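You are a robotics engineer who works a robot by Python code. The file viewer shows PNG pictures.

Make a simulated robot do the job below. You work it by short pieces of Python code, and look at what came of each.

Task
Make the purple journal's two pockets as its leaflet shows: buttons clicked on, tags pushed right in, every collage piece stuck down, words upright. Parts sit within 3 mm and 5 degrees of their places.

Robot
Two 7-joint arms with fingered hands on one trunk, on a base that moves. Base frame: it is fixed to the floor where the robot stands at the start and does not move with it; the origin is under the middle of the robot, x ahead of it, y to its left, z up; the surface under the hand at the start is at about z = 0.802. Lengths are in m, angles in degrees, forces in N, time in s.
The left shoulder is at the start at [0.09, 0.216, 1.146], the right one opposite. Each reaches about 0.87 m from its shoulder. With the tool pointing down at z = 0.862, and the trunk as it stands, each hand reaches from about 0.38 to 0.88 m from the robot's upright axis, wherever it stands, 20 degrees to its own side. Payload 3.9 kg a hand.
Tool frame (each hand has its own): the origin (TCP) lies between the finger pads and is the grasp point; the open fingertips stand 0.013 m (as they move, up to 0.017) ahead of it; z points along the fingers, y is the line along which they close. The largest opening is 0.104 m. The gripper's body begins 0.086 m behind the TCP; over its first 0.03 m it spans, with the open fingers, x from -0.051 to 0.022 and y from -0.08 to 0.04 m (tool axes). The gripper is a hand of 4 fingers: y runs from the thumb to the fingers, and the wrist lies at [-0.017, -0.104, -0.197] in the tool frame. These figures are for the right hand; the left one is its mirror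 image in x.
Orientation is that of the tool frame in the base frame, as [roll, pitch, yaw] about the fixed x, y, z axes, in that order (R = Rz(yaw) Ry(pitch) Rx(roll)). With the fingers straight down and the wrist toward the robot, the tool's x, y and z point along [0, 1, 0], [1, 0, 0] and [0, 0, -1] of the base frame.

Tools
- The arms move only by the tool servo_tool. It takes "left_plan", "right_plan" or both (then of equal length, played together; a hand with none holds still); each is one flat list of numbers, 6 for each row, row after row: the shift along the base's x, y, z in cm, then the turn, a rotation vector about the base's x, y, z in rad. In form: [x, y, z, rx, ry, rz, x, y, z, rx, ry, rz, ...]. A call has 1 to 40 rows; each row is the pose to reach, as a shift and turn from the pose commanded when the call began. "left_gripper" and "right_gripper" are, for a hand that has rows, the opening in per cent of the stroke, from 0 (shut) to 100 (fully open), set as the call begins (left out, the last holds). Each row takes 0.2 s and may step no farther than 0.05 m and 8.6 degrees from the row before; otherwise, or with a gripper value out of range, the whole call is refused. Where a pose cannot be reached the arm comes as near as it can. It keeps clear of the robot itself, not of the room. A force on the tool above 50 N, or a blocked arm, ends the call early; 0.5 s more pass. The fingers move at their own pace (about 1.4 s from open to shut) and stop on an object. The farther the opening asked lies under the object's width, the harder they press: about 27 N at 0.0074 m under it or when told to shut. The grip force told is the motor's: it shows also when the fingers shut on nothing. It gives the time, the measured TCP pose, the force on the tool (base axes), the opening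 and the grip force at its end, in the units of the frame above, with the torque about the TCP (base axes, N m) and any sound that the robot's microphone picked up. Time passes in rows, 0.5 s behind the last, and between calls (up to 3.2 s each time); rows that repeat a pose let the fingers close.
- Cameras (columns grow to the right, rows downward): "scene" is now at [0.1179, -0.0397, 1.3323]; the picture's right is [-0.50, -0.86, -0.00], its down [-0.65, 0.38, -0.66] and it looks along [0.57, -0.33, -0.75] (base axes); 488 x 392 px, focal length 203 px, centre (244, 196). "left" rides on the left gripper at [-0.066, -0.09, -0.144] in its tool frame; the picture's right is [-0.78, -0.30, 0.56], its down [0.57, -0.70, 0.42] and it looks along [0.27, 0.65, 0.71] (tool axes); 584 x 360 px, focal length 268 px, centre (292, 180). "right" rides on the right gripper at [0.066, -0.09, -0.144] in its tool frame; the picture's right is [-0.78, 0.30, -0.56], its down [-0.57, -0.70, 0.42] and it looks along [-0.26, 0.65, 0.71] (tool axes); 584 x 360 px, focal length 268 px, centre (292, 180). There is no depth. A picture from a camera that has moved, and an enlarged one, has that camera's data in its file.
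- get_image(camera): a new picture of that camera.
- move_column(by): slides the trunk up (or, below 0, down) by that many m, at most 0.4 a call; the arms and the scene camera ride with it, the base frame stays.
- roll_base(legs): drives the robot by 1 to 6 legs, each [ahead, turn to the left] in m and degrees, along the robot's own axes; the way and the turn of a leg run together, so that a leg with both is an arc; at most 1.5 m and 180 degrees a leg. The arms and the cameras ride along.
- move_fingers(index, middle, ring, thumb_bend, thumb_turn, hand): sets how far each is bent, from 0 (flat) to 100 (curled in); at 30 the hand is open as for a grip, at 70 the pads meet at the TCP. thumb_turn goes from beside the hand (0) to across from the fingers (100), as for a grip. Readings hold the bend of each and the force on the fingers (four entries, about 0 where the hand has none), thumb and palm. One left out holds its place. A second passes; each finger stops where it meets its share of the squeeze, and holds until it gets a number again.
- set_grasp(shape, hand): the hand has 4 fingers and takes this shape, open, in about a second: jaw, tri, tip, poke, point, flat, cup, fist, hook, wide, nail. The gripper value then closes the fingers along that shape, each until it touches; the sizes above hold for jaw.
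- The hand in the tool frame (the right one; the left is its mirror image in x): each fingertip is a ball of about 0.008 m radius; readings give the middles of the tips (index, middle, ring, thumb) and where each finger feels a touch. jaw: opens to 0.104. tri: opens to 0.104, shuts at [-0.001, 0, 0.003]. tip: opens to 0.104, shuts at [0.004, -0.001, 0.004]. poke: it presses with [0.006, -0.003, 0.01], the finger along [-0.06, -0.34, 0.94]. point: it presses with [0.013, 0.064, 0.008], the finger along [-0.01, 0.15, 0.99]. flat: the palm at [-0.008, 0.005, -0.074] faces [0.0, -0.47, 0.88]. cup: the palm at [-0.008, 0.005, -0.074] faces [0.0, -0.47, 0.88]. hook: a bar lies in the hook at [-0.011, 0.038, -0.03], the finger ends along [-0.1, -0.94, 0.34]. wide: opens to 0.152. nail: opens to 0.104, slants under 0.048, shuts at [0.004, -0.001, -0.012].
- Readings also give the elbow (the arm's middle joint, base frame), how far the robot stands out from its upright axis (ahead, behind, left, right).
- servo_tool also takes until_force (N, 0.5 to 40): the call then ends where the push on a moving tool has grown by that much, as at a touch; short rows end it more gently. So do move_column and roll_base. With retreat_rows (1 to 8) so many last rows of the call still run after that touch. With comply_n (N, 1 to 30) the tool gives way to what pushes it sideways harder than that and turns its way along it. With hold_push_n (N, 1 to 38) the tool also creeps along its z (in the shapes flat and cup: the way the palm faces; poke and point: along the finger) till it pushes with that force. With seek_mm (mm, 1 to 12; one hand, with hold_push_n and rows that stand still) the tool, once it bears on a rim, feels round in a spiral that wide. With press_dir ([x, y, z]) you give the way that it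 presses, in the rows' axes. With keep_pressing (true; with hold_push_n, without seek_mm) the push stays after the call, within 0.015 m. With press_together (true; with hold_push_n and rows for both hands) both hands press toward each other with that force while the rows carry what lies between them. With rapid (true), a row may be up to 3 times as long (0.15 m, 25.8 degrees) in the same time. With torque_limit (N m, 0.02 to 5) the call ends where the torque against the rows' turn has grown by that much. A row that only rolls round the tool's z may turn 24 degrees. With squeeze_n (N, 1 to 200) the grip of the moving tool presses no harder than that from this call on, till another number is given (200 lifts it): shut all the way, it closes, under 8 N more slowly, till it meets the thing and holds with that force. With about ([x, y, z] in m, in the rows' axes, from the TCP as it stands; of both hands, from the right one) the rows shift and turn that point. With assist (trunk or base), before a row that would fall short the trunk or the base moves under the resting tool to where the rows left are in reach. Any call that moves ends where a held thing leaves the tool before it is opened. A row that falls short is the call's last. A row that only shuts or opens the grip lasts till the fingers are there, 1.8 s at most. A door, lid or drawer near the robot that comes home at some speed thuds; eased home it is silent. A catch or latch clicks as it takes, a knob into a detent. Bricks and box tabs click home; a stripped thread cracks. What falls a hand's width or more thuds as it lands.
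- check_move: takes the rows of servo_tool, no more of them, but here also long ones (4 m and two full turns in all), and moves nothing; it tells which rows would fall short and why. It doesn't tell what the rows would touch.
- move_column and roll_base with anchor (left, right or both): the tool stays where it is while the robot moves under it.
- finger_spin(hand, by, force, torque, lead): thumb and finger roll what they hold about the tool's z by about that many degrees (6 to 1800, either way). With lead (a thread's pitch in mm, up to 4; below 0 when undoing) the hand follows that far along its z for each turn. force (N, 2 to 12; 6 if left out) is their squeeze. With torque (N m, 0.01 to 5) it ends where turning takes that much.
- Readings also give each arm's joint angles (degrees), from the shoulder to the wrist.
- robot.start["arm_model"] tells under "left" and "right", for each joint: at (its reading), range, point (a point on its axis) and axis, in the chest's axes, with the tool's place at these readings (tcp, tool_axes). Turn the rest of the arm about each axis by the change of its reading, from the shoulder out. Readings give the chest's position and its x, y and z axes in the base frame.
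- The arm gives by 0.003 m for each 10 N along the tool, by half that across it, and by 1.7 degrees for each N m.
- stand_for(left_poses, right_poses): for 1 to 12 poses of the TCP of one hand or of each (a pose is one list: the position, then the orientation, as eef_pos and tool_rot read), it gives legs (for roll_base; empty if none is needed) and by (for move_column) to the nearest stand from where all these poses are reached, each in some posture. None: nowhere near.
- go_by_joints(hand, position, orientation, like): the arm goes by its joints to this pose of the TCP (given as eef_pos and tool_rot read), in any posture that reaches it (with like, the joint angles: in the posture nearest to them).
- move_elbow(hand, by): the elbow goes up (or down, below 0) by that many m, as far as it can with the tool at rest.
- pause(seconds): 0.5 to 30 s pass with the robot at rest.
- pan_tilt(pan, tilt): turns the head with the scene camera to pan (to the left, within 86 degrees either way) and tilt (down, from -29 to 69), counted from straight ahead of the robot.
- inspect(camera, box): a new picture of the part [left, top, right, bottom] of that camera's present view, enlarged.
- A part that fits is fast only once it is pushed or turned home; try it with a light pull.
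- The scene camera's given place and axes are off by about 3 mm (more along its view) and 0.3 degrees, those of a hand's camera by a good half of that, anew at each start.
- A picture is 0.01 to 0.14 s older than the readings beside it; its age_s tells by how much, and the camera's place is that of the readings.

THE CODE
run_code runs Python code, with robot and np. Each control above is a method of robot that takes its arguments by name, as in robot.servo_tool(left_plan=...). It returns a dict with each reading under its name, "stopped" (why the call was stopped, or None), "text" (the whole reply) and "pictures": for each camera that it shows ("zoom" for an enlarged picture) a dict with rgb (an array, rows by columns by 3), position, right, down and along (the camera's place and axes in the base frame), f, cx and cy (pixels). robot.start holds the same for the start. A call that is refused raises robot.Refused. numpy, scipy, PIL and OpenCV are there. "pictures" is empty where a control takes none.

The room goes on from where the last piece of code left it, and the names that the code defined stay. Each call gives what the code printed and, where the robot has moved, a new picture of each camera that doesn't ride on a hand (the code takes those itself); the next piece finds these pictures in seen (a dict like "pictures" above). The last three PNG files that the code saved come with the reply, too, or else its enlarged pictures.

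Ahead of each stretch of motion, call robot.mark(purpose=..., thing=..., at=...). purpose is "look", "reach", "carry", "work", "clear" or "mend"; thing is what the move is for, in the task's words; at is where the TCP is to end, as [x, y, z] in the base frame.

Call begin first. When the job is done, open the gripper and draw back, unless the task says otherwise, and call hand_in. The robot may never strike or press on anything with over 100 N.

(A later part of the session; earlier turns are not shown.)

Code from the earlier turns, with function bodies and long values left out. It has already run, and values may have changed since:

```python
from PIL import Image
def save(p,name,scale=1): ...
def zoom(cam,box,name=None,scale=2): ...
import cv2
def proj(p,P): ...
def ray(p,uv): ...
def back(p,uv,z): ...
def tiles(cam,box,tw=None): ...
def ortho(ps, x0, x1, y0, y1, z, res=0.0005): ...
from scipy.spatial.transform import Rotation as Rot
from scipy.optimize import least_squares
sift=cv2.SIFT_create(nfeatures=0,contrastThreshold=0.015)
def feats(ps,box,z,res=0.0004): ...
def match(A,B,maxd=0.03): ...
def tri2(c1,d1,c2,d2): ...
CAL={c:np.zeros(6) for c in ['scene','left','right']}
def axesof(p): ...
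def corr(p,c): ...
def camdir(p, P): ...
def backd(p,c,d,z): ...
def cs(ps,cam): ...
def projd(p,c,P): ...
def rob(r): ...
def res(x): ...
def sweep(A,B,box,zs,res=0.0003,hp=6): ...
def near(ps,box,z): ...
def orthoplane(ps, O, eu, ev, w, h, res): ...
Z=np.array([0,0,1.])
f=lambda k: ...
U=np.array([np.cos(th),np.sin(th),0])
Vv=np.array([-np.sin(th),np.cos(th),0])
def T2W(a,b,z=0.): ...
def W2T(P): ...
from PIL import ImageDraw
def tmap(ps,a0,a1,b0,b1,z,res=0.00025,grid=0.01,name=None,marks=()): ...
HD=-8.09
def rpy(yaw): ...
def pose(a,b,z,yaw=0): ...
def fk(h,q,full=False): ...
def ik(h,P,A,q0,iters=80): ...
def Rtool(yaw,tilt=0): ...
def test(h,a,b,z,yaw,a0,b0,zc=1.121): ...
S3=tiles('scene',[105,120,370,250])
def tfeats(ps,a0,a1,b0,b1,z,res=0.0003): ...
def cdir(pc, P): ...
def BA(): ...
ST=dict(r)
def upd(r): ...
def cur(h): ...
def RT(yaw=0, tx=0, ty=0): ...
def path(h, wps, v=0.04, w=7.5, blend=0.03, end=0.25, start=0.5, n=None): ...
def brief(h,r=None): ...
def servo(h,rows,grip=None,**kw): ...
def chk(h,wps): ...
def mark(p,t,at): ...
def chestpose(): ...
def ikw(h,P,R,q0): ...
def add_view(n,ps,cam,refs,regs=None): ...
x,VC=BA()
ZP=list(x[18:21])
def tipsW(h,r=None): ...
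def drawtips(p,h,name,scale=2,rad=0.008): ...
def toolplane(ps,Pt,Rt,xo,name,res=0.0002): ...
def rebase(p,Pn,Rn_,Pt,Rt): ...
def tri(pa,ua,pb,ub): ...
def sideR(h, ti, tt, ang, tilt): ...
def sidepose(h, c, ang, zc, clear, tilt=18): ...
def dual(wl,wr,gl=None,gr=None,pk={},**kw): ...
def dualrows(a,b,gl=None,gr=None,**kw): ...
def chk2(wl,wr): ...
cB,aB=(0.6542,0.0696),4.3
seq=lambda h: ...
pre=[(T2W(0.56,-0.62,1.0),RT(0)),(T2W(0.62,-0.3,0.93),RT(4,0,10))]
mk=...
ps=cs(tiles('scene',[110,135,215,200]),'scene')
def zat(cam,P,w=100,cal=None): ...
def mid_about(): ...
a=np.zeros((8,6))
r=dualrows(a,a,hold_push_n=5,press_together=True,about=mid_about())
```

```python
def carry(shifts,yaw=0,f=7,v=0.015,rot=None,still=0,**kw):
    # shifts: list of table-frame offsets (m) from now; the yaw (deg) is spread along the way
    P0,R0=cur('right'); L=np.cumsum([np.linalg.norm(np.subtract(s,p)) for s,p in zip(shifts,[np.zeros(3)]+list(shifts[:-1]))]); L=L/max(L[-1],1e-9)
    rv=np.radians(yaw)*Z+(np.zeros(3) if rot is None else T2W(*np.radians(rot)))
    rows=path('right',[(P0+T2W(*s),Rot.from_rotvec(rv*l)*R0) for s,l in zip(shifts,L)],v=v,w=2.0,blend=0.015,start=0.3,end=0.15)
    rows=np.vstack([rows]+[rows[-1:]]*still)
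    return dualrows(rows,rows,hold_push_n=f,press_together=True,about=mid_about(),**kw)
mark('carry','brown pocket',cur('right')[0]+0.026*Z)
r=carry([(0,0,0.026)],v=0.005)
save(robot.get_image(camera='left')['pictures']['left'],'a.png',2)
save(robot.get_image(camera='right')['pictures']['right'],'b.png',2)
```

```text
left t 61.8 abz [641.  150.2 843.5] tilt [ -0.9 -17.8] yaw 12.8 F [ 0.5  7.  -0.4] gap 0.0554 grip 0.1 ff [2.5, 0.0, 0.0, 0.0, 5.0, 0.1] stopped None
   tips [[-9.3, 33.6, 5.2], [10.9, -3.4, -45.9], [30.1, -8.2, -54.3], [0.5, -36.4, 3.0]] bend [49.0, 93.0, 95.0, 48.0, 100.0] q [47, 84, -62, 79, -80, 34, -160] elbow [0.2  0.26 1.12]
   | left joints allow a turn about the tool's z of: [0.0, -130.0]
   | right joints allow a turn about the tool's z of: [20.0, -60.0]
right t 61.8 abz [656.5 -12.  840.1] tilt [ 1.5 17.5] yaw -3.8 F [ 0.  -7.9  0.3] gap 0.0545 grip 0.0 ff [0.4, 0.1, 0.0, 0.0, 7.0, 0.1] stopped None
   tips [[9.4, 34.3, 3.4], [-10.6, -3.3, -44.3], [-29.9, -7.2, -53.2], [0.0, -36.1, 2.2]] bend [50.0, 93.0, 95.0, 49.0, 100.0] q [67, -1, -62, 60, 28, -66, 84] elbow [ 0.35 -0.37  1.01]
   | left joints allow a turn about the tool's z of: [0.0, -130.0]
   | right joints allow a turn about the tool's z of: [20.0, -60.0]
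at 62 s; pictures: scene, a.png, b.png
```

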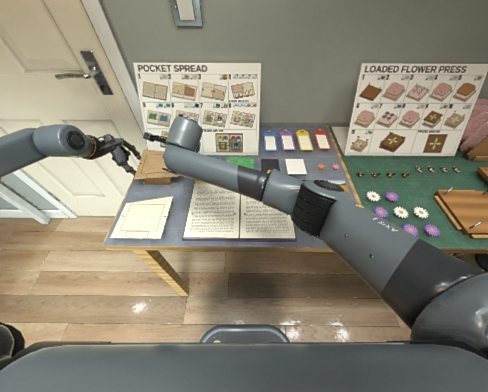

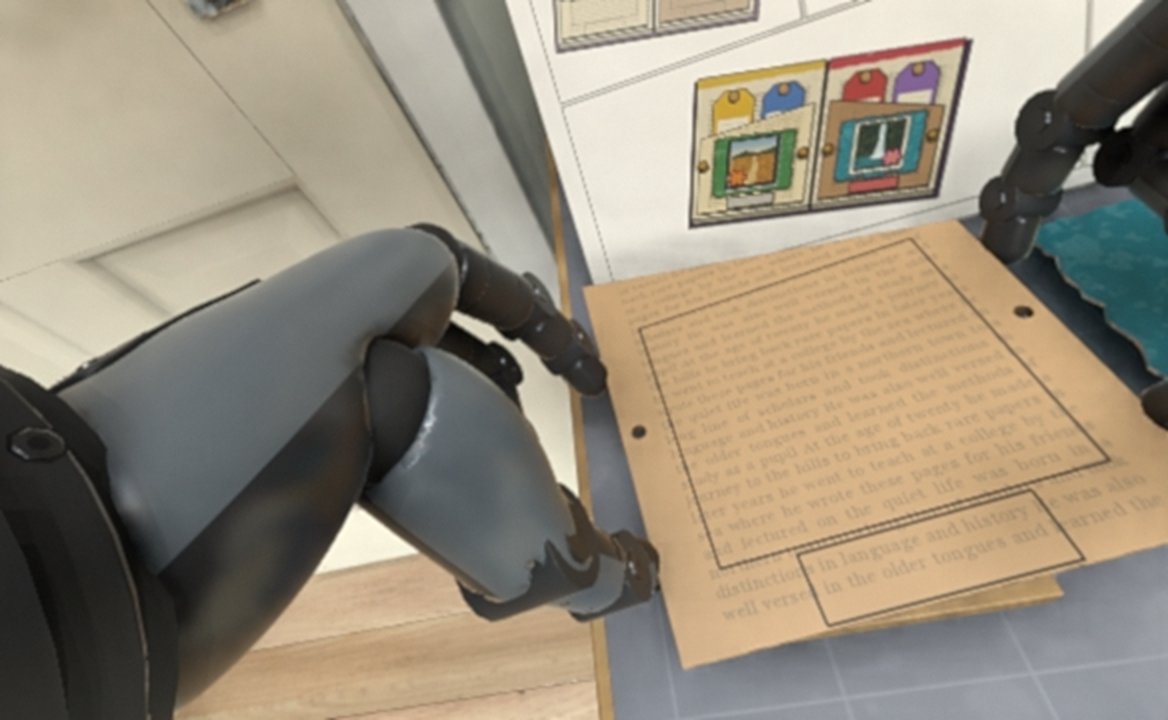

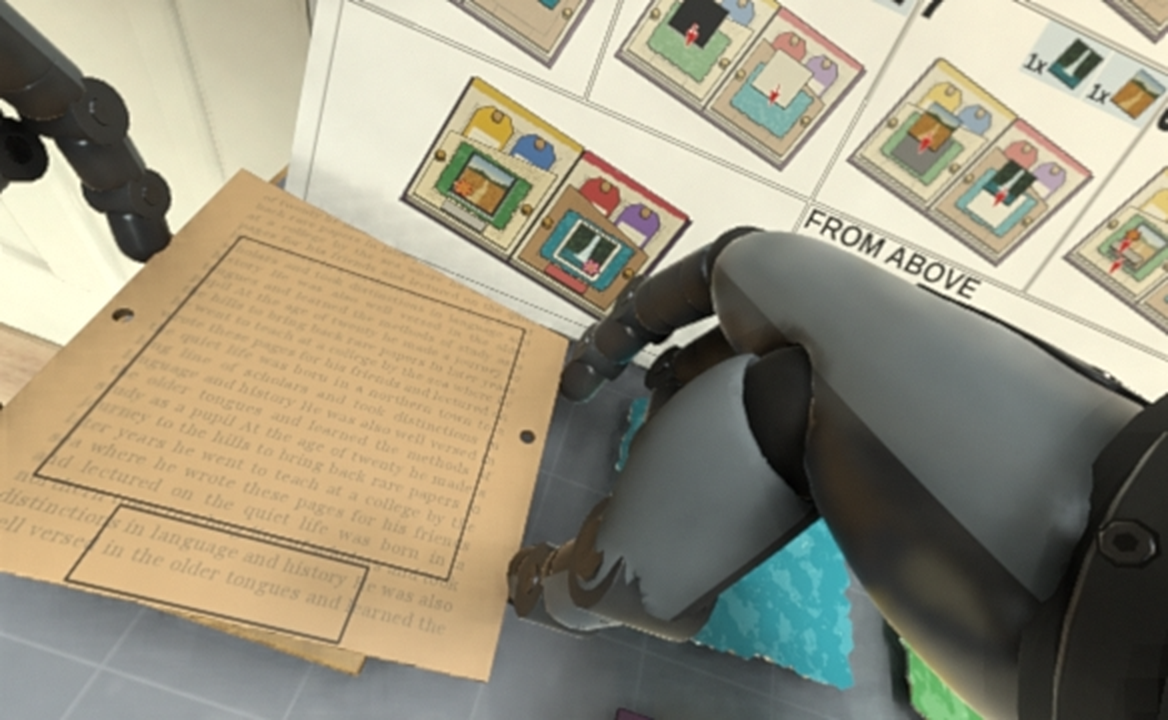

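```python
S3c=[corr(p,VC['S3']) for p in S3]
class Obj: pass
def frame(a,b,z,yaw=0):  # (origin, Rotation) with x up the page, y left
    return (T2W(a,b,z),Rot.from_euler('z',HD+yaw,degrees=True))
def render(ps,F,box,res):
    x0,x1,y0,y1=box; O,R=F
    return orthoplane(ps,O+R.apply([x1,y1,0]),R.apply([0,-1,0]),R.apply([-1,0,0]),y1-y0,x1-x0,res)
def hp(im,s1=0.8,s2=8):
    g=im.astype(np.float32).mean(-1); ok=(g>0).astype(np.float32)
    b=cv2.GaussianBlur(g,(0,0),s2)/(cv2.GaussianBlur(ok,(0,0),s2)+1e-6); d=(cv2.GaussianBlur(g,(0,0),s1)-b)*ok
    sd=np.sqrt(cv2.GaussianBlur(d*d,(0,0),s2*2))+1.5
    return np.clip(128+45*d/sd,0,255).astype(np.uint8)
def mkref(ps,F,box,res=0.0003,poly=None):
    o=Obj(); o.box=box; o.res=res; o.im=render(ps,F,box,res); o.g=hp(o.im)
    m=np.zeros(o.g.shape,np.uint8)
    if poly is None: m[6:-6,6:-6]=255
    else:
        for q in poly: cv2.fillPoly(m,[np.round(np.array([[(box[3]-y)/res,(box[1]-x)/res] for x,y in q])).astype(np.int32)],255)
    o.mask=m; o.k,o.d=sift.detectAndCompute(o.g,m); o.kp=np.array([k.pt for k in o.k],np.float32)
    o.pts=cv2.goodFeaturesToTrack(cv2.cvtColor(o.im,cv2.COLOR_RGB2GRAY),900,0.02,9,mask=m)[:,0]
    return o
def px2o(o,uv): return np.c_[o.box[1]-(uv[:,1]+.5)*o.res,o.box[3]-(uv[:,0]+.5)*o.res,np.zeros(len(uv))]
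def corresp(o,ps,F,fine,maxd=0.012):
    im=render(ps,F,o.box,o.res); g=hp(im); ok=cv2.erode((im.sum(-1)>0).astype(np.uint8),np.ones((21,21)))
    if not fine:
        k,d=sift.detectAndCompute(g,ok)
        if len(k)<8: return None
        kp=np.array([q.pt for q in k]); m=match((o.kp*o.res,o.d),(kp*o.res,d),maxd)
        if len(m)<8: return None
        A,B=o.kp[m[:,0]],kp[m[:,1]].astype(np.float32)
        H,inl=cv2.findHomography(A,B,cv2.RANSAC,2.5); s=inl[:,0]>0
    else:
        A=o.pts; B,st,_=cv2.calcOpticalFlowPyrLK(o.g,g,A,None,winSize=(25,25),maxLevel=0); s=(st[:,0]>0)&(np.linalg.norm(B-A,axis=1)<4)
        for i in np.where(s)[0]:
            a=cv2.getRectSubPix(o.g,(21,21),tuple(map(float,A[i]))).astype(float); b=cv2.getRectSubPix(g,(21,21),tuple(map(float,B[i]))).astype(float); a-=a.mean(); b-=b.mean()
            s[i]=(a*b).sum()/np.sqrt((a*a).sum()*(b*b).sum()+1e-9)>0.7 and ok[int(A[i,1]),int(A[i,0])]>0
        if s.sum()<8: return None
    return px2o(o,A[s]),F[0]+F[1].apply(px2o(o,B[s]))
def fitpose(o,views_,F,sp=(0.01,0.01,0.01,0.1,0.1,0.1),coarse=True,maxd=0.012,verbose=True):
    # views_: list of tile lists (each from one camera place); returns the object's frame
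    F0=F; x=np.zeros(6); sp=np.array(sp)
    mk=lambda x:(F0[0]+F0[1].apply(x[:3]),F0[1]*Rot.from_rotvec(x[3:]))
    for fine in ([False] if coarse else [])+[True,True]:
        D=[]
        for ps in views_:
            c=corresp(o,ps,mk(x),fine,maxd)
            if c is not None:
                d=c[1]-ps[0]['position']; D.append((c[0],ps[0]['position'],d/np.linalg.norm(d,axis=1,keepdims=True)))
        if not D: print('no match'); return None
        def res(x):
            O,R=mk(x); out=[x/sp]
            for X,c,d in D: out.append(rob(np.cross(O+R.apply(X)-c,d).ravel()/0.00015))
            return np.concatenate(out)
        s=least_squares(res,x,x_scale=sp); x=s.x
    if verbose: print('  n',[len(d[0]) for d in D],'rms',round(float(np.std(s.fun[6:]))*0.15,3),'x',np.round(x[:3]*1000,2),np.round(np.degrees(x[3:]),2))
    return mk(x)
def fdesc(F):
    e=(Rot.from_euler('z',HD,degrees=True).inv()*F[1]).as_rotvec(degrees=True); return np.round(np.r_[W2T(F[0])*1000,e],2)
def relocate(ps,Fs,Ft):  # move cameras so that a thing seen at frame Fs is at Ft
    D=Ft[1]*Fs[1].inv(); out=[]
    for p in ps:
        q=dict(p); q['position']=Ft[0]+D.apply(p['position']-Fs[0])
        for k in('right','down','along'): q[k]=D.apply(p[k])
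        out.append(q)
    return out
def edge(ps,F,p0,p1,nrm,w=0.003,res=0.0001):
    # offset of the strongest edge along nrm at the two ends of the segment p0-p1 (frame coordinates)
    O,R=F; p0=np.r_[p0,0.];p1=np.r_[p1,0.];n=np.r_[nrm,0.]; L=np.linalg.norm(p1-p0); e=(p1-p0)/L
    im=orthoplane(ps,O+R.apply(p0-w*n),R.apply(e),R.apply(n),L,2*w,res).astype(np.float32)
    out=[]
    for part in np.array_split(im,2,axis=1):
        pr=cv2.GaussianBlur(part.mean(1)[:,None,:],(0,0),1.5)[:,0]; g=np.linalg.norm(np.gradient(pr,axis=0),axis=1); i=g[2:-2].argmax()+2
        out.append((i+.5+0.5*(g[i-1]-g[i+1])/(g[i-1]-2*g[i]+g[i+1]))*res-w)
    return np.array(out)
FJ=frame(0.4615,-0.2135,ZP[0])
for n,p0,p1,nr in [('Lleft',(-0.06,0.154),(0.11,0.154),(0,1)),('Lright',(-0.06,0.002),(0.11,0.002),(0,1)),('Rleft',(-0.06,-0.002),(0.11,-0.002),(0,1)),('Rright',(-0.06,-0.154),(0.11,-0.154),(0,1)),('bottom',(-0.075,0.15),(-0.075,-0.15),(1,0)),('top',(0.135,0.15),(0.135,-0.15),(1,0))]:
    print(n,np.round(edge(S3c,FJ,p0,p1,nr,0.0018)*1000,2))
FB0=frame(0.632,0.0703,ZP[1]); FC0=frame(0.462,0.0708,ZP[1])
for F in(FB0,FC0):
    print([ (n,np.round(edge(S3c,F,p0,p1,nr,0.0015)*1000,2)) for n,p0,p1,nr in [('l',(-0.06,0.069),(0.04,0.069),(0,1)),('r',(-0.06,-0.069),(0.04,-0.069),(0,1)),('b',(-0.07,0.065),(-0.07,-0.065),(1,0))]])
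    for y in(0.063,-0.063):
        im=render(S3c,F,(-0.005,0.005,y-0.005,y+0.005),0.0001).astype(float).mean(-1); m=im<(np.median(im)+im.min())/2+8
        yy,xx=np.nonzero(m); print('  hole',round(5-(yy.mean()+.5)*.1,2),round(y*1000+5-(xx.mean()+.5)*.1,2),'dia',round(2*np.sqrt(m.sum()/np.pi)*.1,2))
im=np.hstack([render(S3c,FJ,(-0.008,0.012,y-0.01,y+0.01),0.00007) for y in(0.141,0.015,-0.015,-0.141)]); im=Image.fromarray(im); d=ImageDraw.Draw(im); W=im.width/4
for i in range(4): d.ellipse([W*(i+.5)-28,171-28,W*(i+.5)+28,171+28],outline='magenta')
im.save('a.png')
```

```text
Lleft [-0.51 -0.68]
Lright [-0.12 -0.31]
Rleft [-0.27 -0.43]
Rright [ 0.13 -0.06]
bottom [ 0.42 -0.01]
top [-0.1  -0.43]
[('l', array([0.31, 0.17])), ('r', array([0.41, 0.28])), ('b', array([0.06, 0.11]))]
  hole 0.51 63.25 dia 4.99
  hole 0.15 -62.63 dia 4.99
[('l', array([0.29, 0.19])), ('r', array([0.3, 0.2])), ('b', array([-1.18,  0.78]))]
  hole 0.45 63.17 dia 4.87
  hole 0.17 -62.73 dia 4.85
at 62 s; pictures: a.png
```

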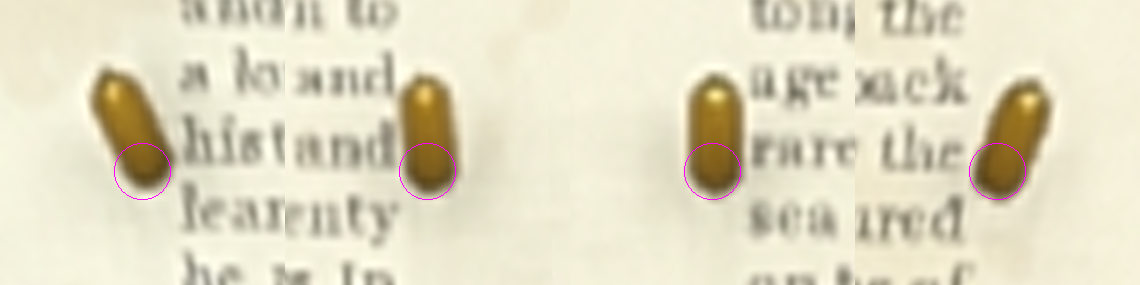

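```python
ZPG=0.8160
def shiftz(F,z,c):  # same picture place, other height
    O=c+(F[0]-c)*(z-c[2])/(F[0][2]-c[2]); return (O,F[1])
c3=S3c[0]['position']
FJ=shiftz(frame(0.46178,-0.2137,ZP[0],-0.11),ZPG,c3); print(fdesc(FJ))
FB0=shiftz(frame(0.63233,0.0706,ZP[1],-0.13),ZPG,c3); FC0=shiftz(frame(0.4623,0.07102,ZP[1],-0.11),ZPG,c3)
oJ=mkref(S3c,FJ,(-0.08,0.14,-0.16,0.16),poly=[[(-0.068,0.137),(0.128,0.137),(0.128,0.019),(-0.068,0.019)],[(-0.068,-0.137),(0.128,-0.137),(0.128,-0.019),(-0.068,-0.019)]])
oB=mkref(S3c,FB0,(-0.076,0.08,-0.075,0.075),poly=[[(-0.066,0.057),(0.066,0.057),(0.043,-0.057),(-0.066,-0.057)]])
oC=mkref(S3c,FC0,(-0.076,0.08,-0.075,0.075),poly=[[(-0.066,0.057),(0.043,0.057),(0.066,-0.057),(-0.066,-0.057)]])
def handview(h,tw=146):
    return cs(tiles(h,[230,0,584,360] if h=='left' else [0,0,354,360],tw=tw),h)
vl,vr=handview('left'),handview('right')
g=frame(0.6542,0.0696,0.841,4.3)
for v in([vl],[vr],[vl,vr]):
    F=fitpose(oB,v,g); print(fdesc(F))
FBh=F
```

```text
[ 4.6231e+02 -2.1368e+02  8.1600e+02  0.0000e+00  0.0000e+00 -1.1000e-01]
  n [624] rms 0.053 x [ 1.59 -1.33  0.79] [ 0.74 -0.02  0.84]
[6.5589e+02 6.8390e+01 8.4179e+02 7.4000e-01 0.0000e+00 5.1400e+00]
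  n [666] rms 0.047 x [ 1.22 -0.5  -0.05] [0.68 0.   0.78]
[6.5546e+02 6.9190e+01 8.4095e+02 6.8000e-01 3.0000e-02 5.0800e+00]
  n [625, 664] rms 0.188 x [ 1.02 -0.99  1.24] [0.52 0.28 0.8 ]
[6.5529e+02 6.8690e+01 8.4224e+02 5.1000e-01 3.0000e-01 5.1000e+00]
at 62 s; pictures: 349_zoom.png, 350_zoom.png, 351_zoom.png
```

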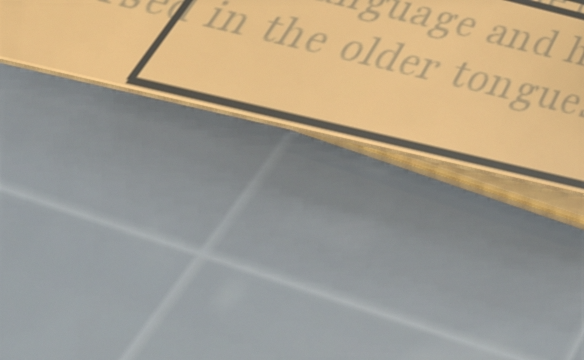

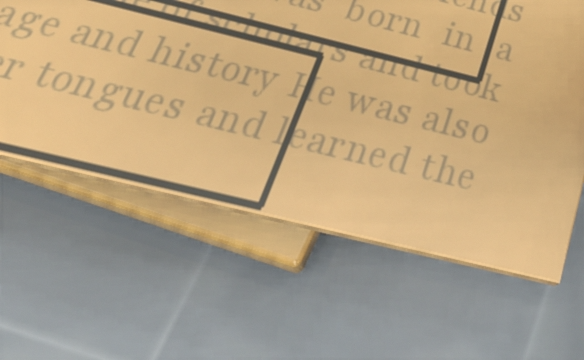

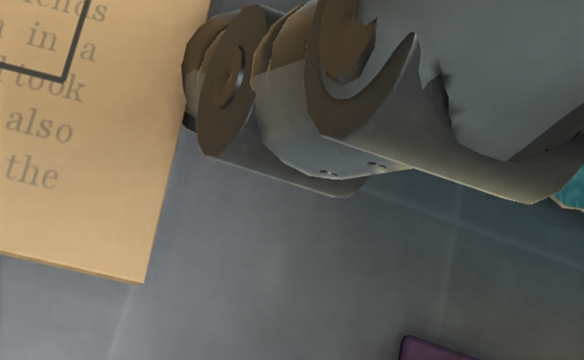

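```python
def Jframe(x,y,z,yaw=0): return (FJ[0]+FJ[1].apply([x,y,0])+z*Z,FJ[1]*Rot.from_euler('z',yaw,degrees=True))
def carry(shifts,yaw=0,f=7,v=0.015,rot=None,still=0,toe=0,**kw):
    P0,R0=cur('right'); L=np.cumsum([np.linalg.norm(np.subtract(s,p)) for s,p in zip(shifts,[np.zeros(3)]+list(shifts[:-1]))]); L=L/max(L[-1],1e-9)
    rv=np.radians(yaw)*Z+(np.zeros(3) if rot is None else T2W(*np.radians(rot)))
    rows=path('right',[(P0+T2W(*s),Rot.from_rotvec(rv*l)*R0) for s,l in zip(shifts,L)],v=v,w=2.0,blend=0.015,start=0.3,end=0.15)
    rows=np.vstack([rows]+[rows[-1:]]*still); a=rows.copy(); b=rows.copy(); m=np.array(mid_about())
    if toe:
        k=np.minimum(1,np.arange(1,len(rows)+1)/3)[:,None]; d=np.radians(toe)
        a[:,3:]+=k*-d*Z; a[:,:3]-=k*100*np.cross(-d*Z,m); b[:,3:]+=k*d*Z; b[:,:3]-=k*100*np.cross(d*Z,-m)
    print(len(rows),'rows')
    return dualrows(a,b,hold_push_n=f,press_together=True,about=mid_about(),**kw)
TB=Jframe(0,-0.078,0.004); print(fdesc(TB))
d=W2T(TB[0])-np.array([0.6556,0.0688,0.8414]); print(d)
mark('carry','brown pocket',cur('right')[0]+T2W(d[0],d[1],-0.005))
r=carry([(-0.03,-0.02,0.005),(d[0],d[1],0.005),(d[0],d[1],-0.005)],yaw=-5.2,rot=(-0.6,0,0),v=0.02,toe=0.7)
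def held(o,g):
    out=[]
    for h in('left','right'):
        v=handview(h); Fj=fitpose(oJ,[v],FJ,sp=(.002,.002,.002,.004,.004,.004))
        if Fj is None: continue
        F=fitpose(o,[relocate(v,Fj,FJ)],g)
        if F is not None: print(h,fdesc(F)); out.append(fdesc(F))
    return np.mean(out,0)
save(robot.get_image(camera='left')['pictures']['left'],'a.png',2)
save(robot.get_image(camera='right')['pictures']['right'],'b.png',2)
hb=held(oB,Jframe(0,-0.078,0.020)); print(hb-fdesc(TB))
```

```text
[ 4.6216e+02 -2.9168e+02  8.2000e+02  0.0000e+00  0.0000e+00 -1.1000e-01]
[-0.19343569 -0.36047655 -0.0214    ]
23 rows
left t 66.9 abz [ 455.6 -246.   837.6] tilt [  0.3 -19.1] yaw 6.8 F [-0.3  0.6  0.6] gap 0.0555 grip 0.1 ff [0.1, 0.1, 0.1, 0.0, 0.1, 0.0] stopped None
   tips [[-9.3, 33.6, 5.2], [10.9, -3.4, -45.9], [30.1, -8.2, -54.3], [0.5, -36.4, 3.0]] bend [49.0, 93.0, 95.0, 48.0, 100.0] q [57, 52, -64, 125, -143, 75, -82] elbow [0.31 0.16 1.05]
   | left joints allow a turn about the tool's z of: [50.0, -330.0]
   | right joints allow a turn about the tool's z of: [30.0, -60.0]
right t 66.9 abz [ 453.5 -338.6  838.7] tilt [ 0.3 17.1] yaw -8.3 F [-0.4  0.6 -0.2] gap 0.0539 grip 0.0 ff [0.0, 0.1, 0.0, 0.1, 0.0, 0.0] stopped None
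   tips [[9.4, 34.3, 3.4], [-10.5, -3.2, -46.6], [-29.9, -7.2, -53.2], [0.0, -36.1, 2.2]] bend [50.0, 93.0, 95.0, 49.0, 100.0] q [11, 57, -43, 143, 16, -77, 84] elbow [ 0.16 -0.68  0.96]
   | left joints allow a turn about the tool's z of: [50.0, -330.0]
   | right joints allow a turn about the tool's z of: [30.0, -60.0]
  n [384] rms 0.027 x [ 0.98 -0.33  1.85] [-0.16  0.03 -0.04]
no match
  n [396] rms 0.028 x [-2.33 -0.02  0.11] [ 0.05 -0.   -0.02]
  n [21] rms 0.195 x [-2.37 -4.7  20.69] [12.46 17.15  5.99]
right [ 459.78 -296.37  856.69   12.47   17.14    5.88]
[-2.38 -4.69 36.69 12.47 17.14  5.99]
at 67 s; pictures: scene, a.png, b.png
```

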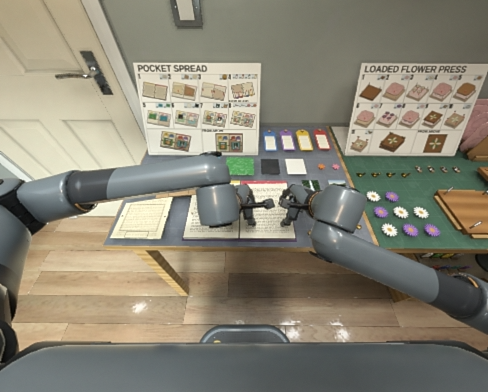

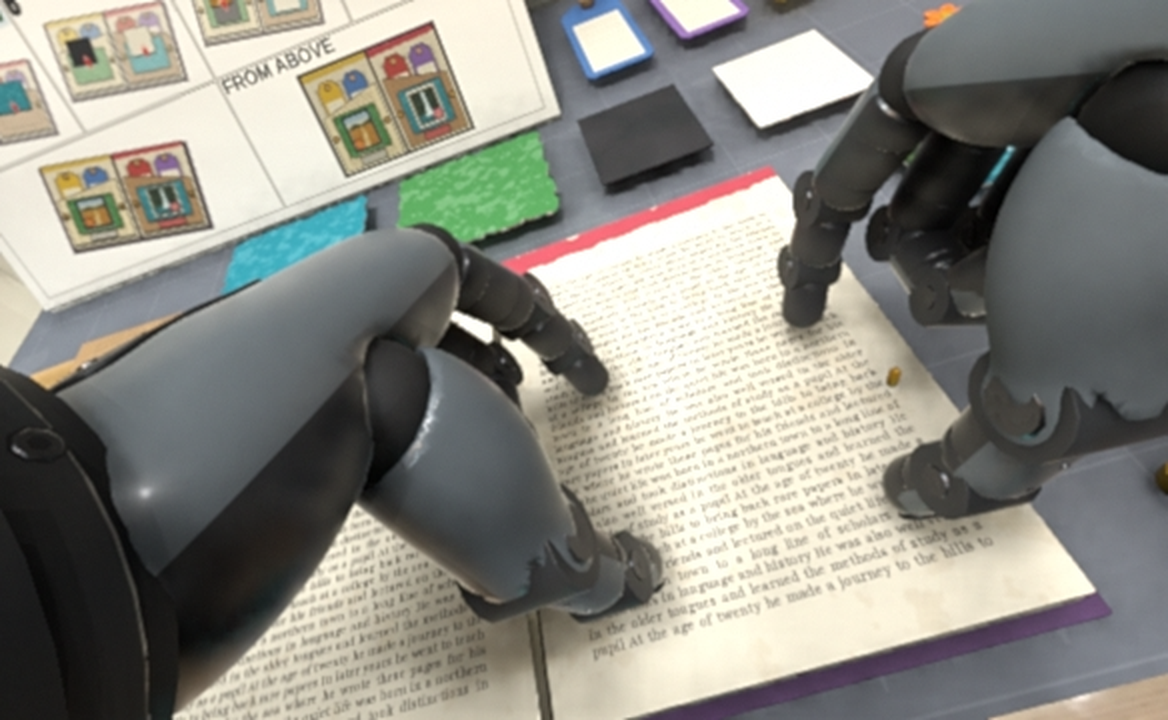

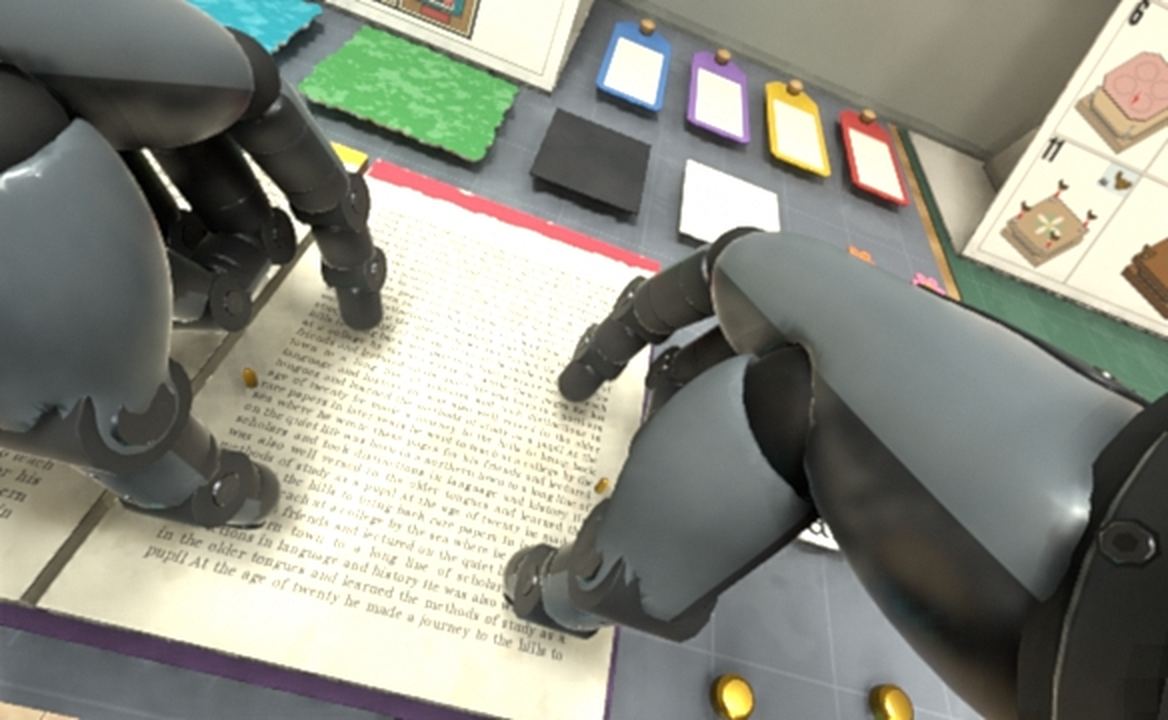

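```python
print(r['text'][-600:])
zoom('scene',[100,135,240,247],'a.png')
zoom('left',[0,90,200,213],'b.png')
```

```text
105, -0.0032, -0.0466], [-0.0299, -0.0072, -0.0532], [0.0, -0.0361, 0.0022]]
right_joint angles: [11.0, 57.1, -43.0, 143.0, 15.9, -76.8, 84.0]
right_elbow: [0.0604, -0.6973, 0.9563]
left joints allow a turn about the tool's z of: [50.0, -330.0]
right joints allow a turn about the tool's z of: [30.0, -60.0]
trunk travel left (down, up): [-0.575, 0.365]
robot x, y, heading: [-0.0214, -0.2318, -7.7]
stands out: [0.501, 0.235, 0.459, 0.526]
chest position: [-0.0221, -0.2317, 1.1216]
chest axes: [[0.9912, -0.132, -0.0002], [0.132, 0.9912, 0.0001], [0.0001, -0.0002, 1.0]]
head pan, tilt: [0.1, 51.9]
at 67 s; pictures: a.png, b.png
```

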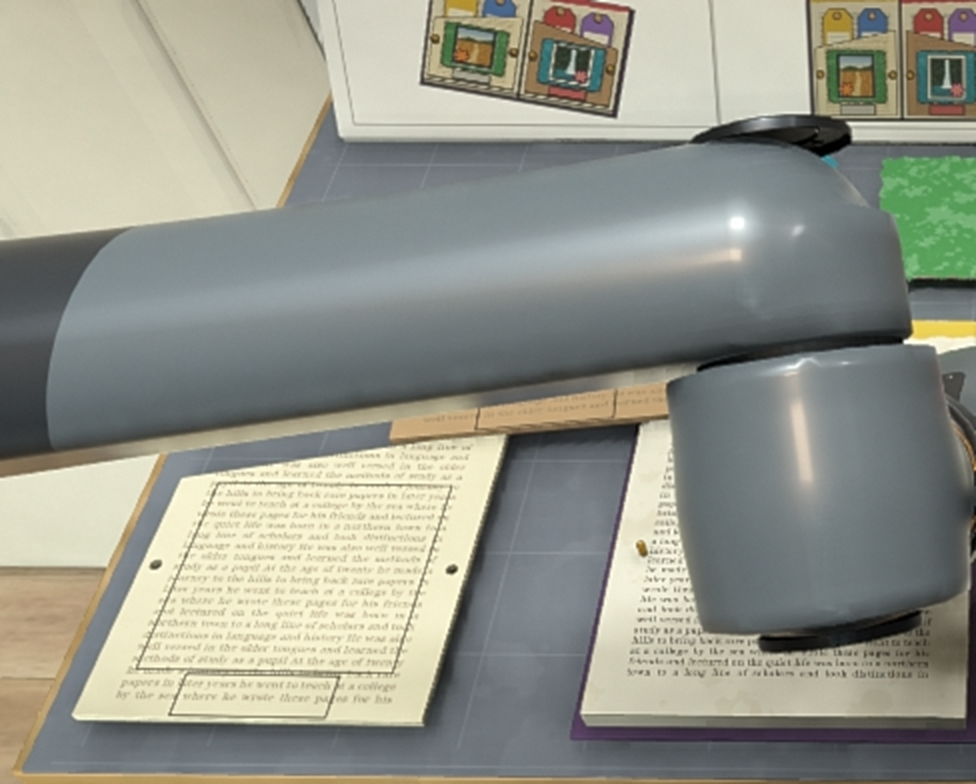

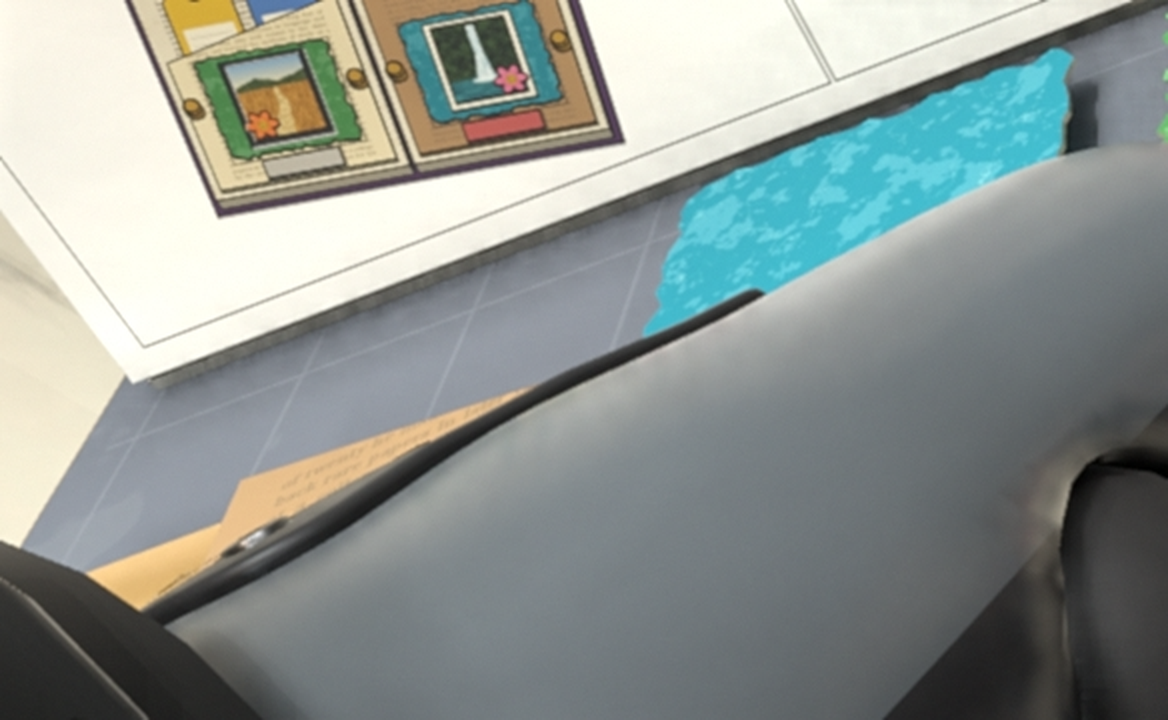

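```python
cg=(0.585,-0.01)
mark('mend','brown pocket',sidepose('right',cg,4,0.875,0.012)[0])
Pl,Rl=cur('left'); Pr,Rr=cur('right')
dual([(Pl+T2W(0,0.03,0.03),None),sidepose('left',cg,4,0.875,0.012)],[(Pr+T2W(0,0,0.03),None),sidepose('right',cg,4,0.875,0.012)],pk=dict(v=0.035))
vl,vr=handview('left'),handview('right')
tmap(vl,0.44,0.74,-0.17,0.16,ZPG,res=0.0003,name='a.png',grid=0.02)
tmap(vr,0.44,0.74,-0.17,0.16,ZPG,res=0.0003,name='b.png',grid=0.02)
```

```text
left t 70.2 abz [573.7  85.7 876.5] tilt [ -0.2 -17.6] yaw 12.2 F [-0.4 -0.2  0.6] gap 0.0555 grip 0.1 ff [0.0, 0.0, 0.1, 0.0, 0.1, 0.0] stopped None
   tips [[-9.3, 33.6, 5.2], [10.9, -3.4, -45.9], [30.1, -8.2, -54.3], [0.5, -36.4, 3.0]] bend [49.0, 93.0, 95.0, 48.0, 100.0] q [44, 95, -57, 102, -93, 35, -138] elbow [0.16 0.27 1.17]
   | left joints allow a turn about the tool's z of: [10.0, -330.0]
   | right joints allow a turn about the tool's z of: [60.0, -160.0]
right t 70.2 abz [ 586.1 -105.   877. ] tilt [ 0.8 18.3] yaw -4.9 F [1.1 0.1 0. ] gap 0.0539 grip 0.0 ff [0.0, 0.0, 0.0, 0.1, 0.0, 0.0] stopped None
   tips [[9.4, 34.3, 3.4], [-10.5, -3.2, -46.6], [-29.9, -7.2, -53.2], [0.0, -36.1, 2.2]] bend [50.0, 93.0, 95.0, 49.0, 100.0] q [46, 12, -52, 97, 16, -84, 80] elbow [ 0.32 -0.46  0.94]
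   | left joints allow a turn about the tool's z of: [10.0, -330.0]
   | right joints allow a turn about the tool's z of: [60.0, -160.0]
at 70 s; pictures: scene, a.png, b.png
```

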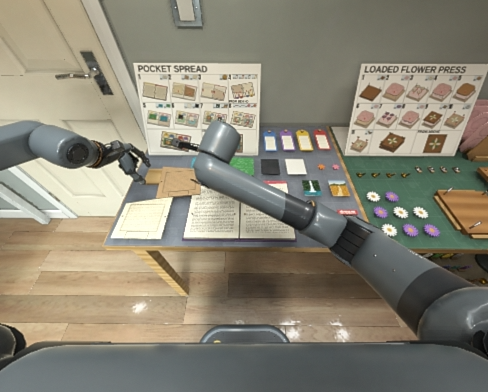

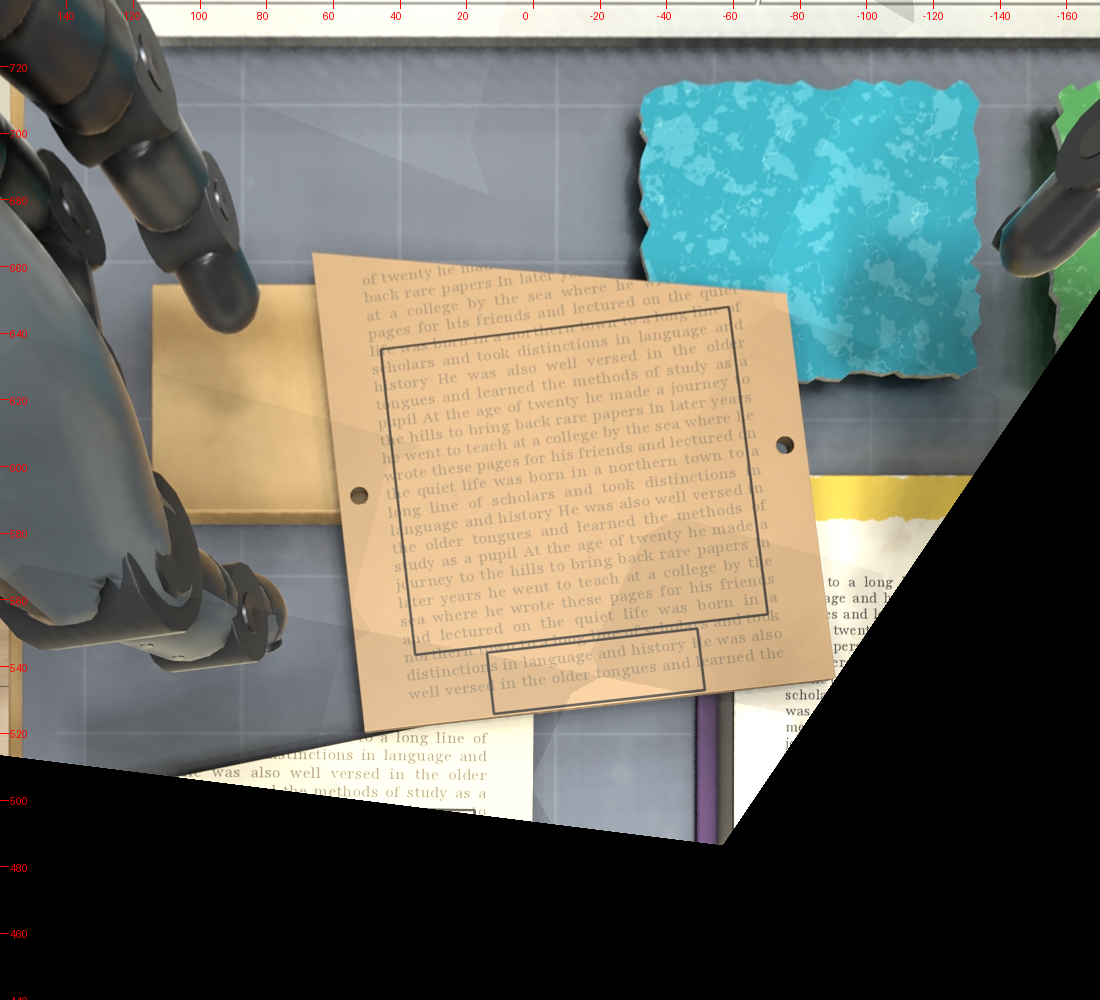

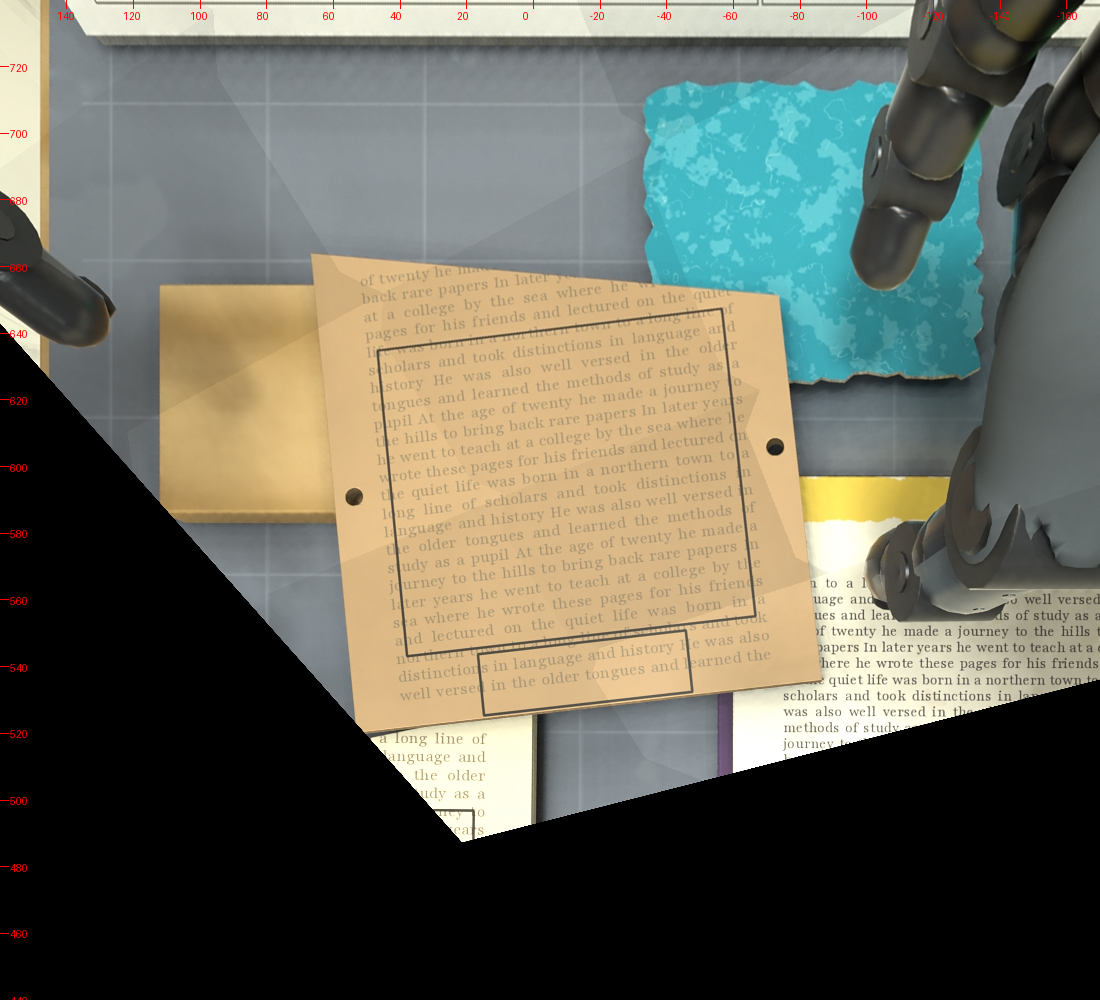

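```python
g=frame(0.598,-0.011,0.819,6.7)
Fs=[fitpose(oB,[v],g) for v in(vl,vr)]
for F in Fs: print(fdesc(F))
for v in(vl,vr): fitpose(oJ,[v],FJ,sp=(.002,.002,.002,.004,.004,.004))
F=Fs[0]
for y in(0.069,-0.069):
    for x_ in(-0.06,-0.05,-0.02,0.004,0.03,0.065):
        print(x_,y,np.round(W2T(np.mean([F[0]+F[1].apply([x_,y,0]) for F in Fs],0))*1000,1))
tmap(vl,0.50,0.68,-0.12,0.13,0.812,res=0.0002,name='a.png',grid=0.01)
```

```text
n [676] rms 0.047 x [-0.72  0.65  0.48] [-0.84  1.49 -0.31]
  n [676] rms 0.046 x [-0.78  0.97 -0.01] [-0.88  1.32 -0.36]
[597.21 -10.44 819.48  -0.92   1.44   6.39]
[597.11 -10.13 818.99  -0.96   1.26   6.34]
no match
  n [23] rms 0.038 x [-0.22 -0.07 -0.14] [0.03 0.01 0.05]
-0.06 0.069 [529.9  51.6 819.7]
-0.05 0.069 [539.8  52.7 819.4]
-0.02 0.069 [569.6  56.1 818.7]
0.004 0.069 [593.5  58.7 818.1]
0.03 0.069 [619.3  61.6 817.5]
0.065 0.069 [654.1  65.5 816.6]
-0.06 -0.069 [545.2 -85.5 821.7]
-0.05 -0.069 [555.1 -84.4 821.5]
-0.02 -0.069 [585.  -81.1 820.8]
0.004 -0.069 [608.8 -78.4 820.2]
0.03 -0.069 [634.6 -75.5 819.5]
0.065 -0.069 [669.4 -71.7 818.7]
at 70 s; pictures: a.png
```

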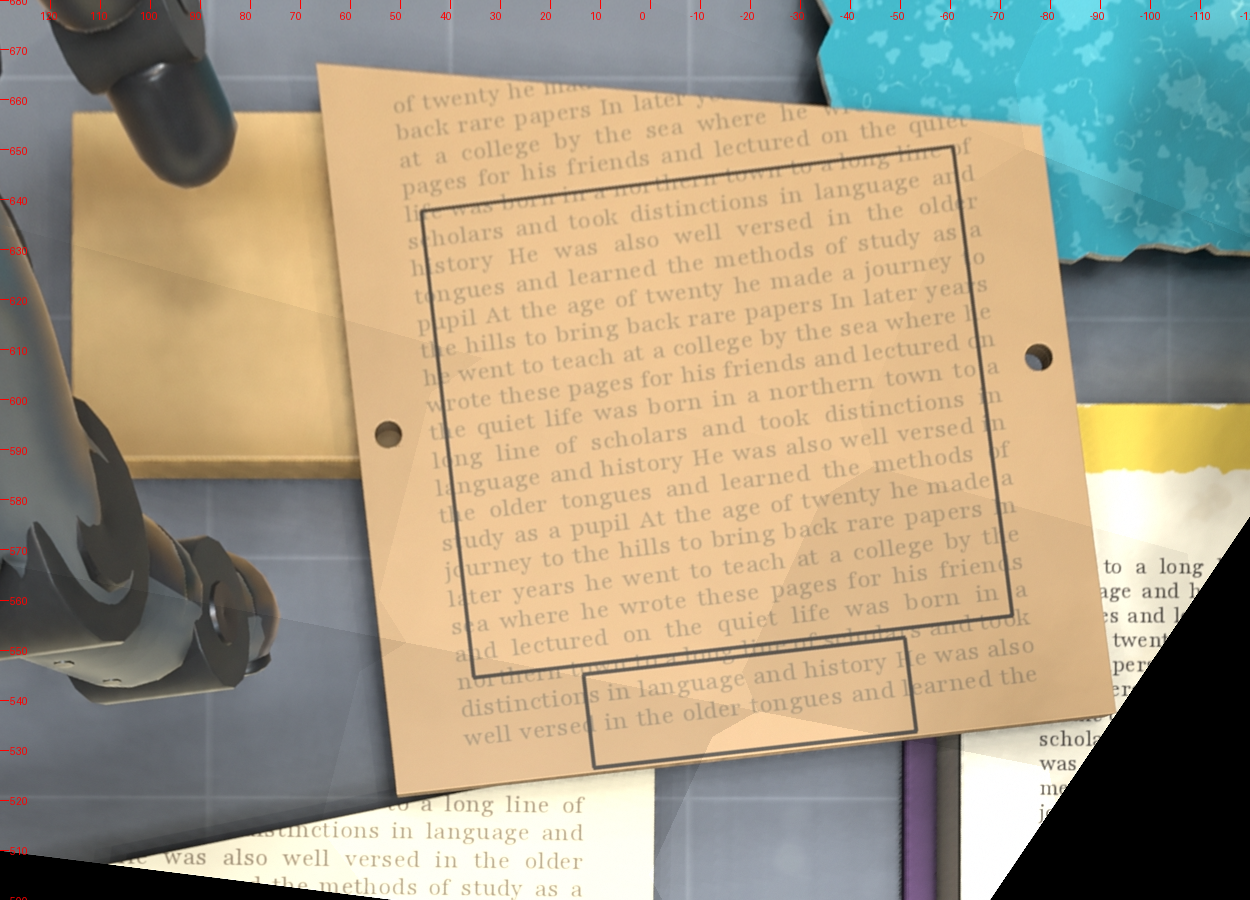

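```python
def twotip(h,T,I,ti,tt,tilt=18):
    T=np.array(T);I=np.array(I); e=(I-T)/np.linalg.norm(I-T); eh=np.r_[e[:2],0]/np.linalg.norm(e[:2])
    ang=np.degrees(np.arctan2(eh@Vv,eh@U)); R=sideR(h,ti,tt,ang,tilt)
    ax=np.cross(eh,e); R=Rot.from_rotvec(ax)*R
    return (T+I)/2-R.apply((np.array(ti)+np.array(tt))/2),R
FBn=(np.mean([F[0] for F in Fs],0),Fs[0][1])
def ballat(F,x_,y,z): P=F[0]+F[1].apply([x_,y,0]); P[2]=z; return P
def bp(h,c,dz=0):
    if h=='left': return twotip(h,ballat(FBn,-0.0615,0.077+c,0.8185+dz),ballat(FBn,-0.0105,0.077+c,0.8172+dz),*TP[h])
    return twotip(h,ballat(FBn,-0.0455,-0.077-c,0.8245+dz),ballat(FBn,0.006,-0.077-c,0.8190+dz),*TP[h])
TP={'left':((-0.0093,0.025,0.005),(0,-0.027,0.003)),'right':((0.0093,0.025,0.005),(0,-0.027,0.003))}
mark('mend','brown pocket',bp('right',0.003)[0])
dual([bp('left',0.004,0.016)],[bp('right',0.004,0.016)],gl=35,gr=35,pk=dict(v=0.02))
tl=np.array(ST['left_fingertips'])[[0,3]]*[-1,1,1]; tr=np.array(ST['right_fingertips'])[[0,3]]; m=(tl+tr)/2; print(m)
TP={'left':tuple(m*[-1,1,1]),'right':tuple(m)}
dual([bp('left',0.003)],[bp('right',0.003)],pk=dict(v=0.005),until_force=2.5)
for h in('left','right'): print(np.round(W2T(tipsW(h))[[0,3]]*1000,1))
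drawtips(zat('left',tipsW('right')[[0,3]].mean(0),190),'right','a.png')
drawtips(zat('right',tipsW('left')[[0,3]].mean(0),190),'left','b.png')
```

```text
left t 71.6 abz [551.7  71.9 837.2] tilt [ -0.2 -17.9] yaw 17.2 F [-0.4 -0.5 -1.1] gap 0.0345 grip 0.1 ff [0.1, 0.0, 0.1, 0.0, 0.0, 0.0] stopped None
   tips [[-9.1, 24.7, 5.1], [10.9, -3.4, -45.9], [29.0, -7.6, -53.9], [0.0, -27.4, 3.3]] bend [56.0, 93.0, 95.0, 57.0, 100.0] q [43, 94, -59, 108, -108, 35, -120] elbow [0.16 0.27 1.16]
   | left joints allow a turn about the tool's z of: [10.0, -330.0]
   | right joints allow a turn about the tool's z of: [70.0, -130.0]
right t 71.6 abz [589.5 -99.5 839. ] tilt [ 6.5 16.9] yaw -4.6 F [-0.2  0.6  0.5] gap 0.0351 grip 0.1 ff [0.0, 0.0, 0.0, 0.0, 0.0, 0.1] stopped None
   tips [[8.3, 23.5, 3.4], [-10.5, -3.2, -46.6], [-29.9, -7.2, -53.2], [-0.1, -27.0, 3.7]] bend [57.0, 93.0, 95.0, 57.0, 100.0] q [49, 13, -55, 91, 23, -82, 81] elbow [ 0.33 -0.46  0.95]
   | left joints allow a turn about the tool's z of: [10.0, -330.0]
   | right joints allow a turn about the tool's z of: [70.0, -130.0]
[[ 8.70e-03  2.41e-02  4.25e-03]
 [-5.00e-05 -2.72e-02  3.50e-03]]
left t 73.1 abz [553.   70.7 820.2] tilt [  1.1 -18.2] yaw 16.1 F [-0.9  0.6  0.3] gap 0.0345 grip 0.0 ff [0.1, 0.0, 0.1, 0.0, 0.0, 0.0] stopped None
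   tips [[-9.1, 24.7, 5.1], [10.6, -4.2, -44.5], [29.0, -7.6, -53.9], [0.0, -27.4, 3.3]] bend [56.0, 93.0, 95.0, 57.0, 100.0] q [42, 92, -60, 105, -106, 34, -124] elbow [0.17 0.27 1.15]
   | left joints allow a turn about the tool's z of: [10.0, -330.0]
   | right joints allow a turn about the tool's z of: [70.0, -130.0]
right t 73.1 abz [588.3 -96.5 824.6] tilt [ 7.6 16.9] yaw -4.2 F [-0.8  0.7  0.6] gap 0.0345 grip 0.2 ff [0.0, 0.0, 0.0, 0.0, 0.8, 0.1] stopped None
   tips [[8.7, 25.3, 4.1], [-10.5, -3.2, -46.6], [-29.9, -7.2, -53.2], [-0.1, -27.0, 3.7]] bend [57.0, 93.0, 95.0, 57.0, 100.0] q [49, 12, -55, 89, 24, -80, 80] elbow [ 0.32 -0.45  0.95]
   | left joints allow a turn about the tool's z of: [10.0, -330.0]
   | right joints allow a turn about the tool's z of: [70.0, -130.0]
[[579.3  67.5 816.6]
 [526.7  62.3 818.8]]
[[613.6 -88.3 819.6]
 [561.2 -94.  824.9]]
at 73 s; pictures: scene, a.png, b.png
```

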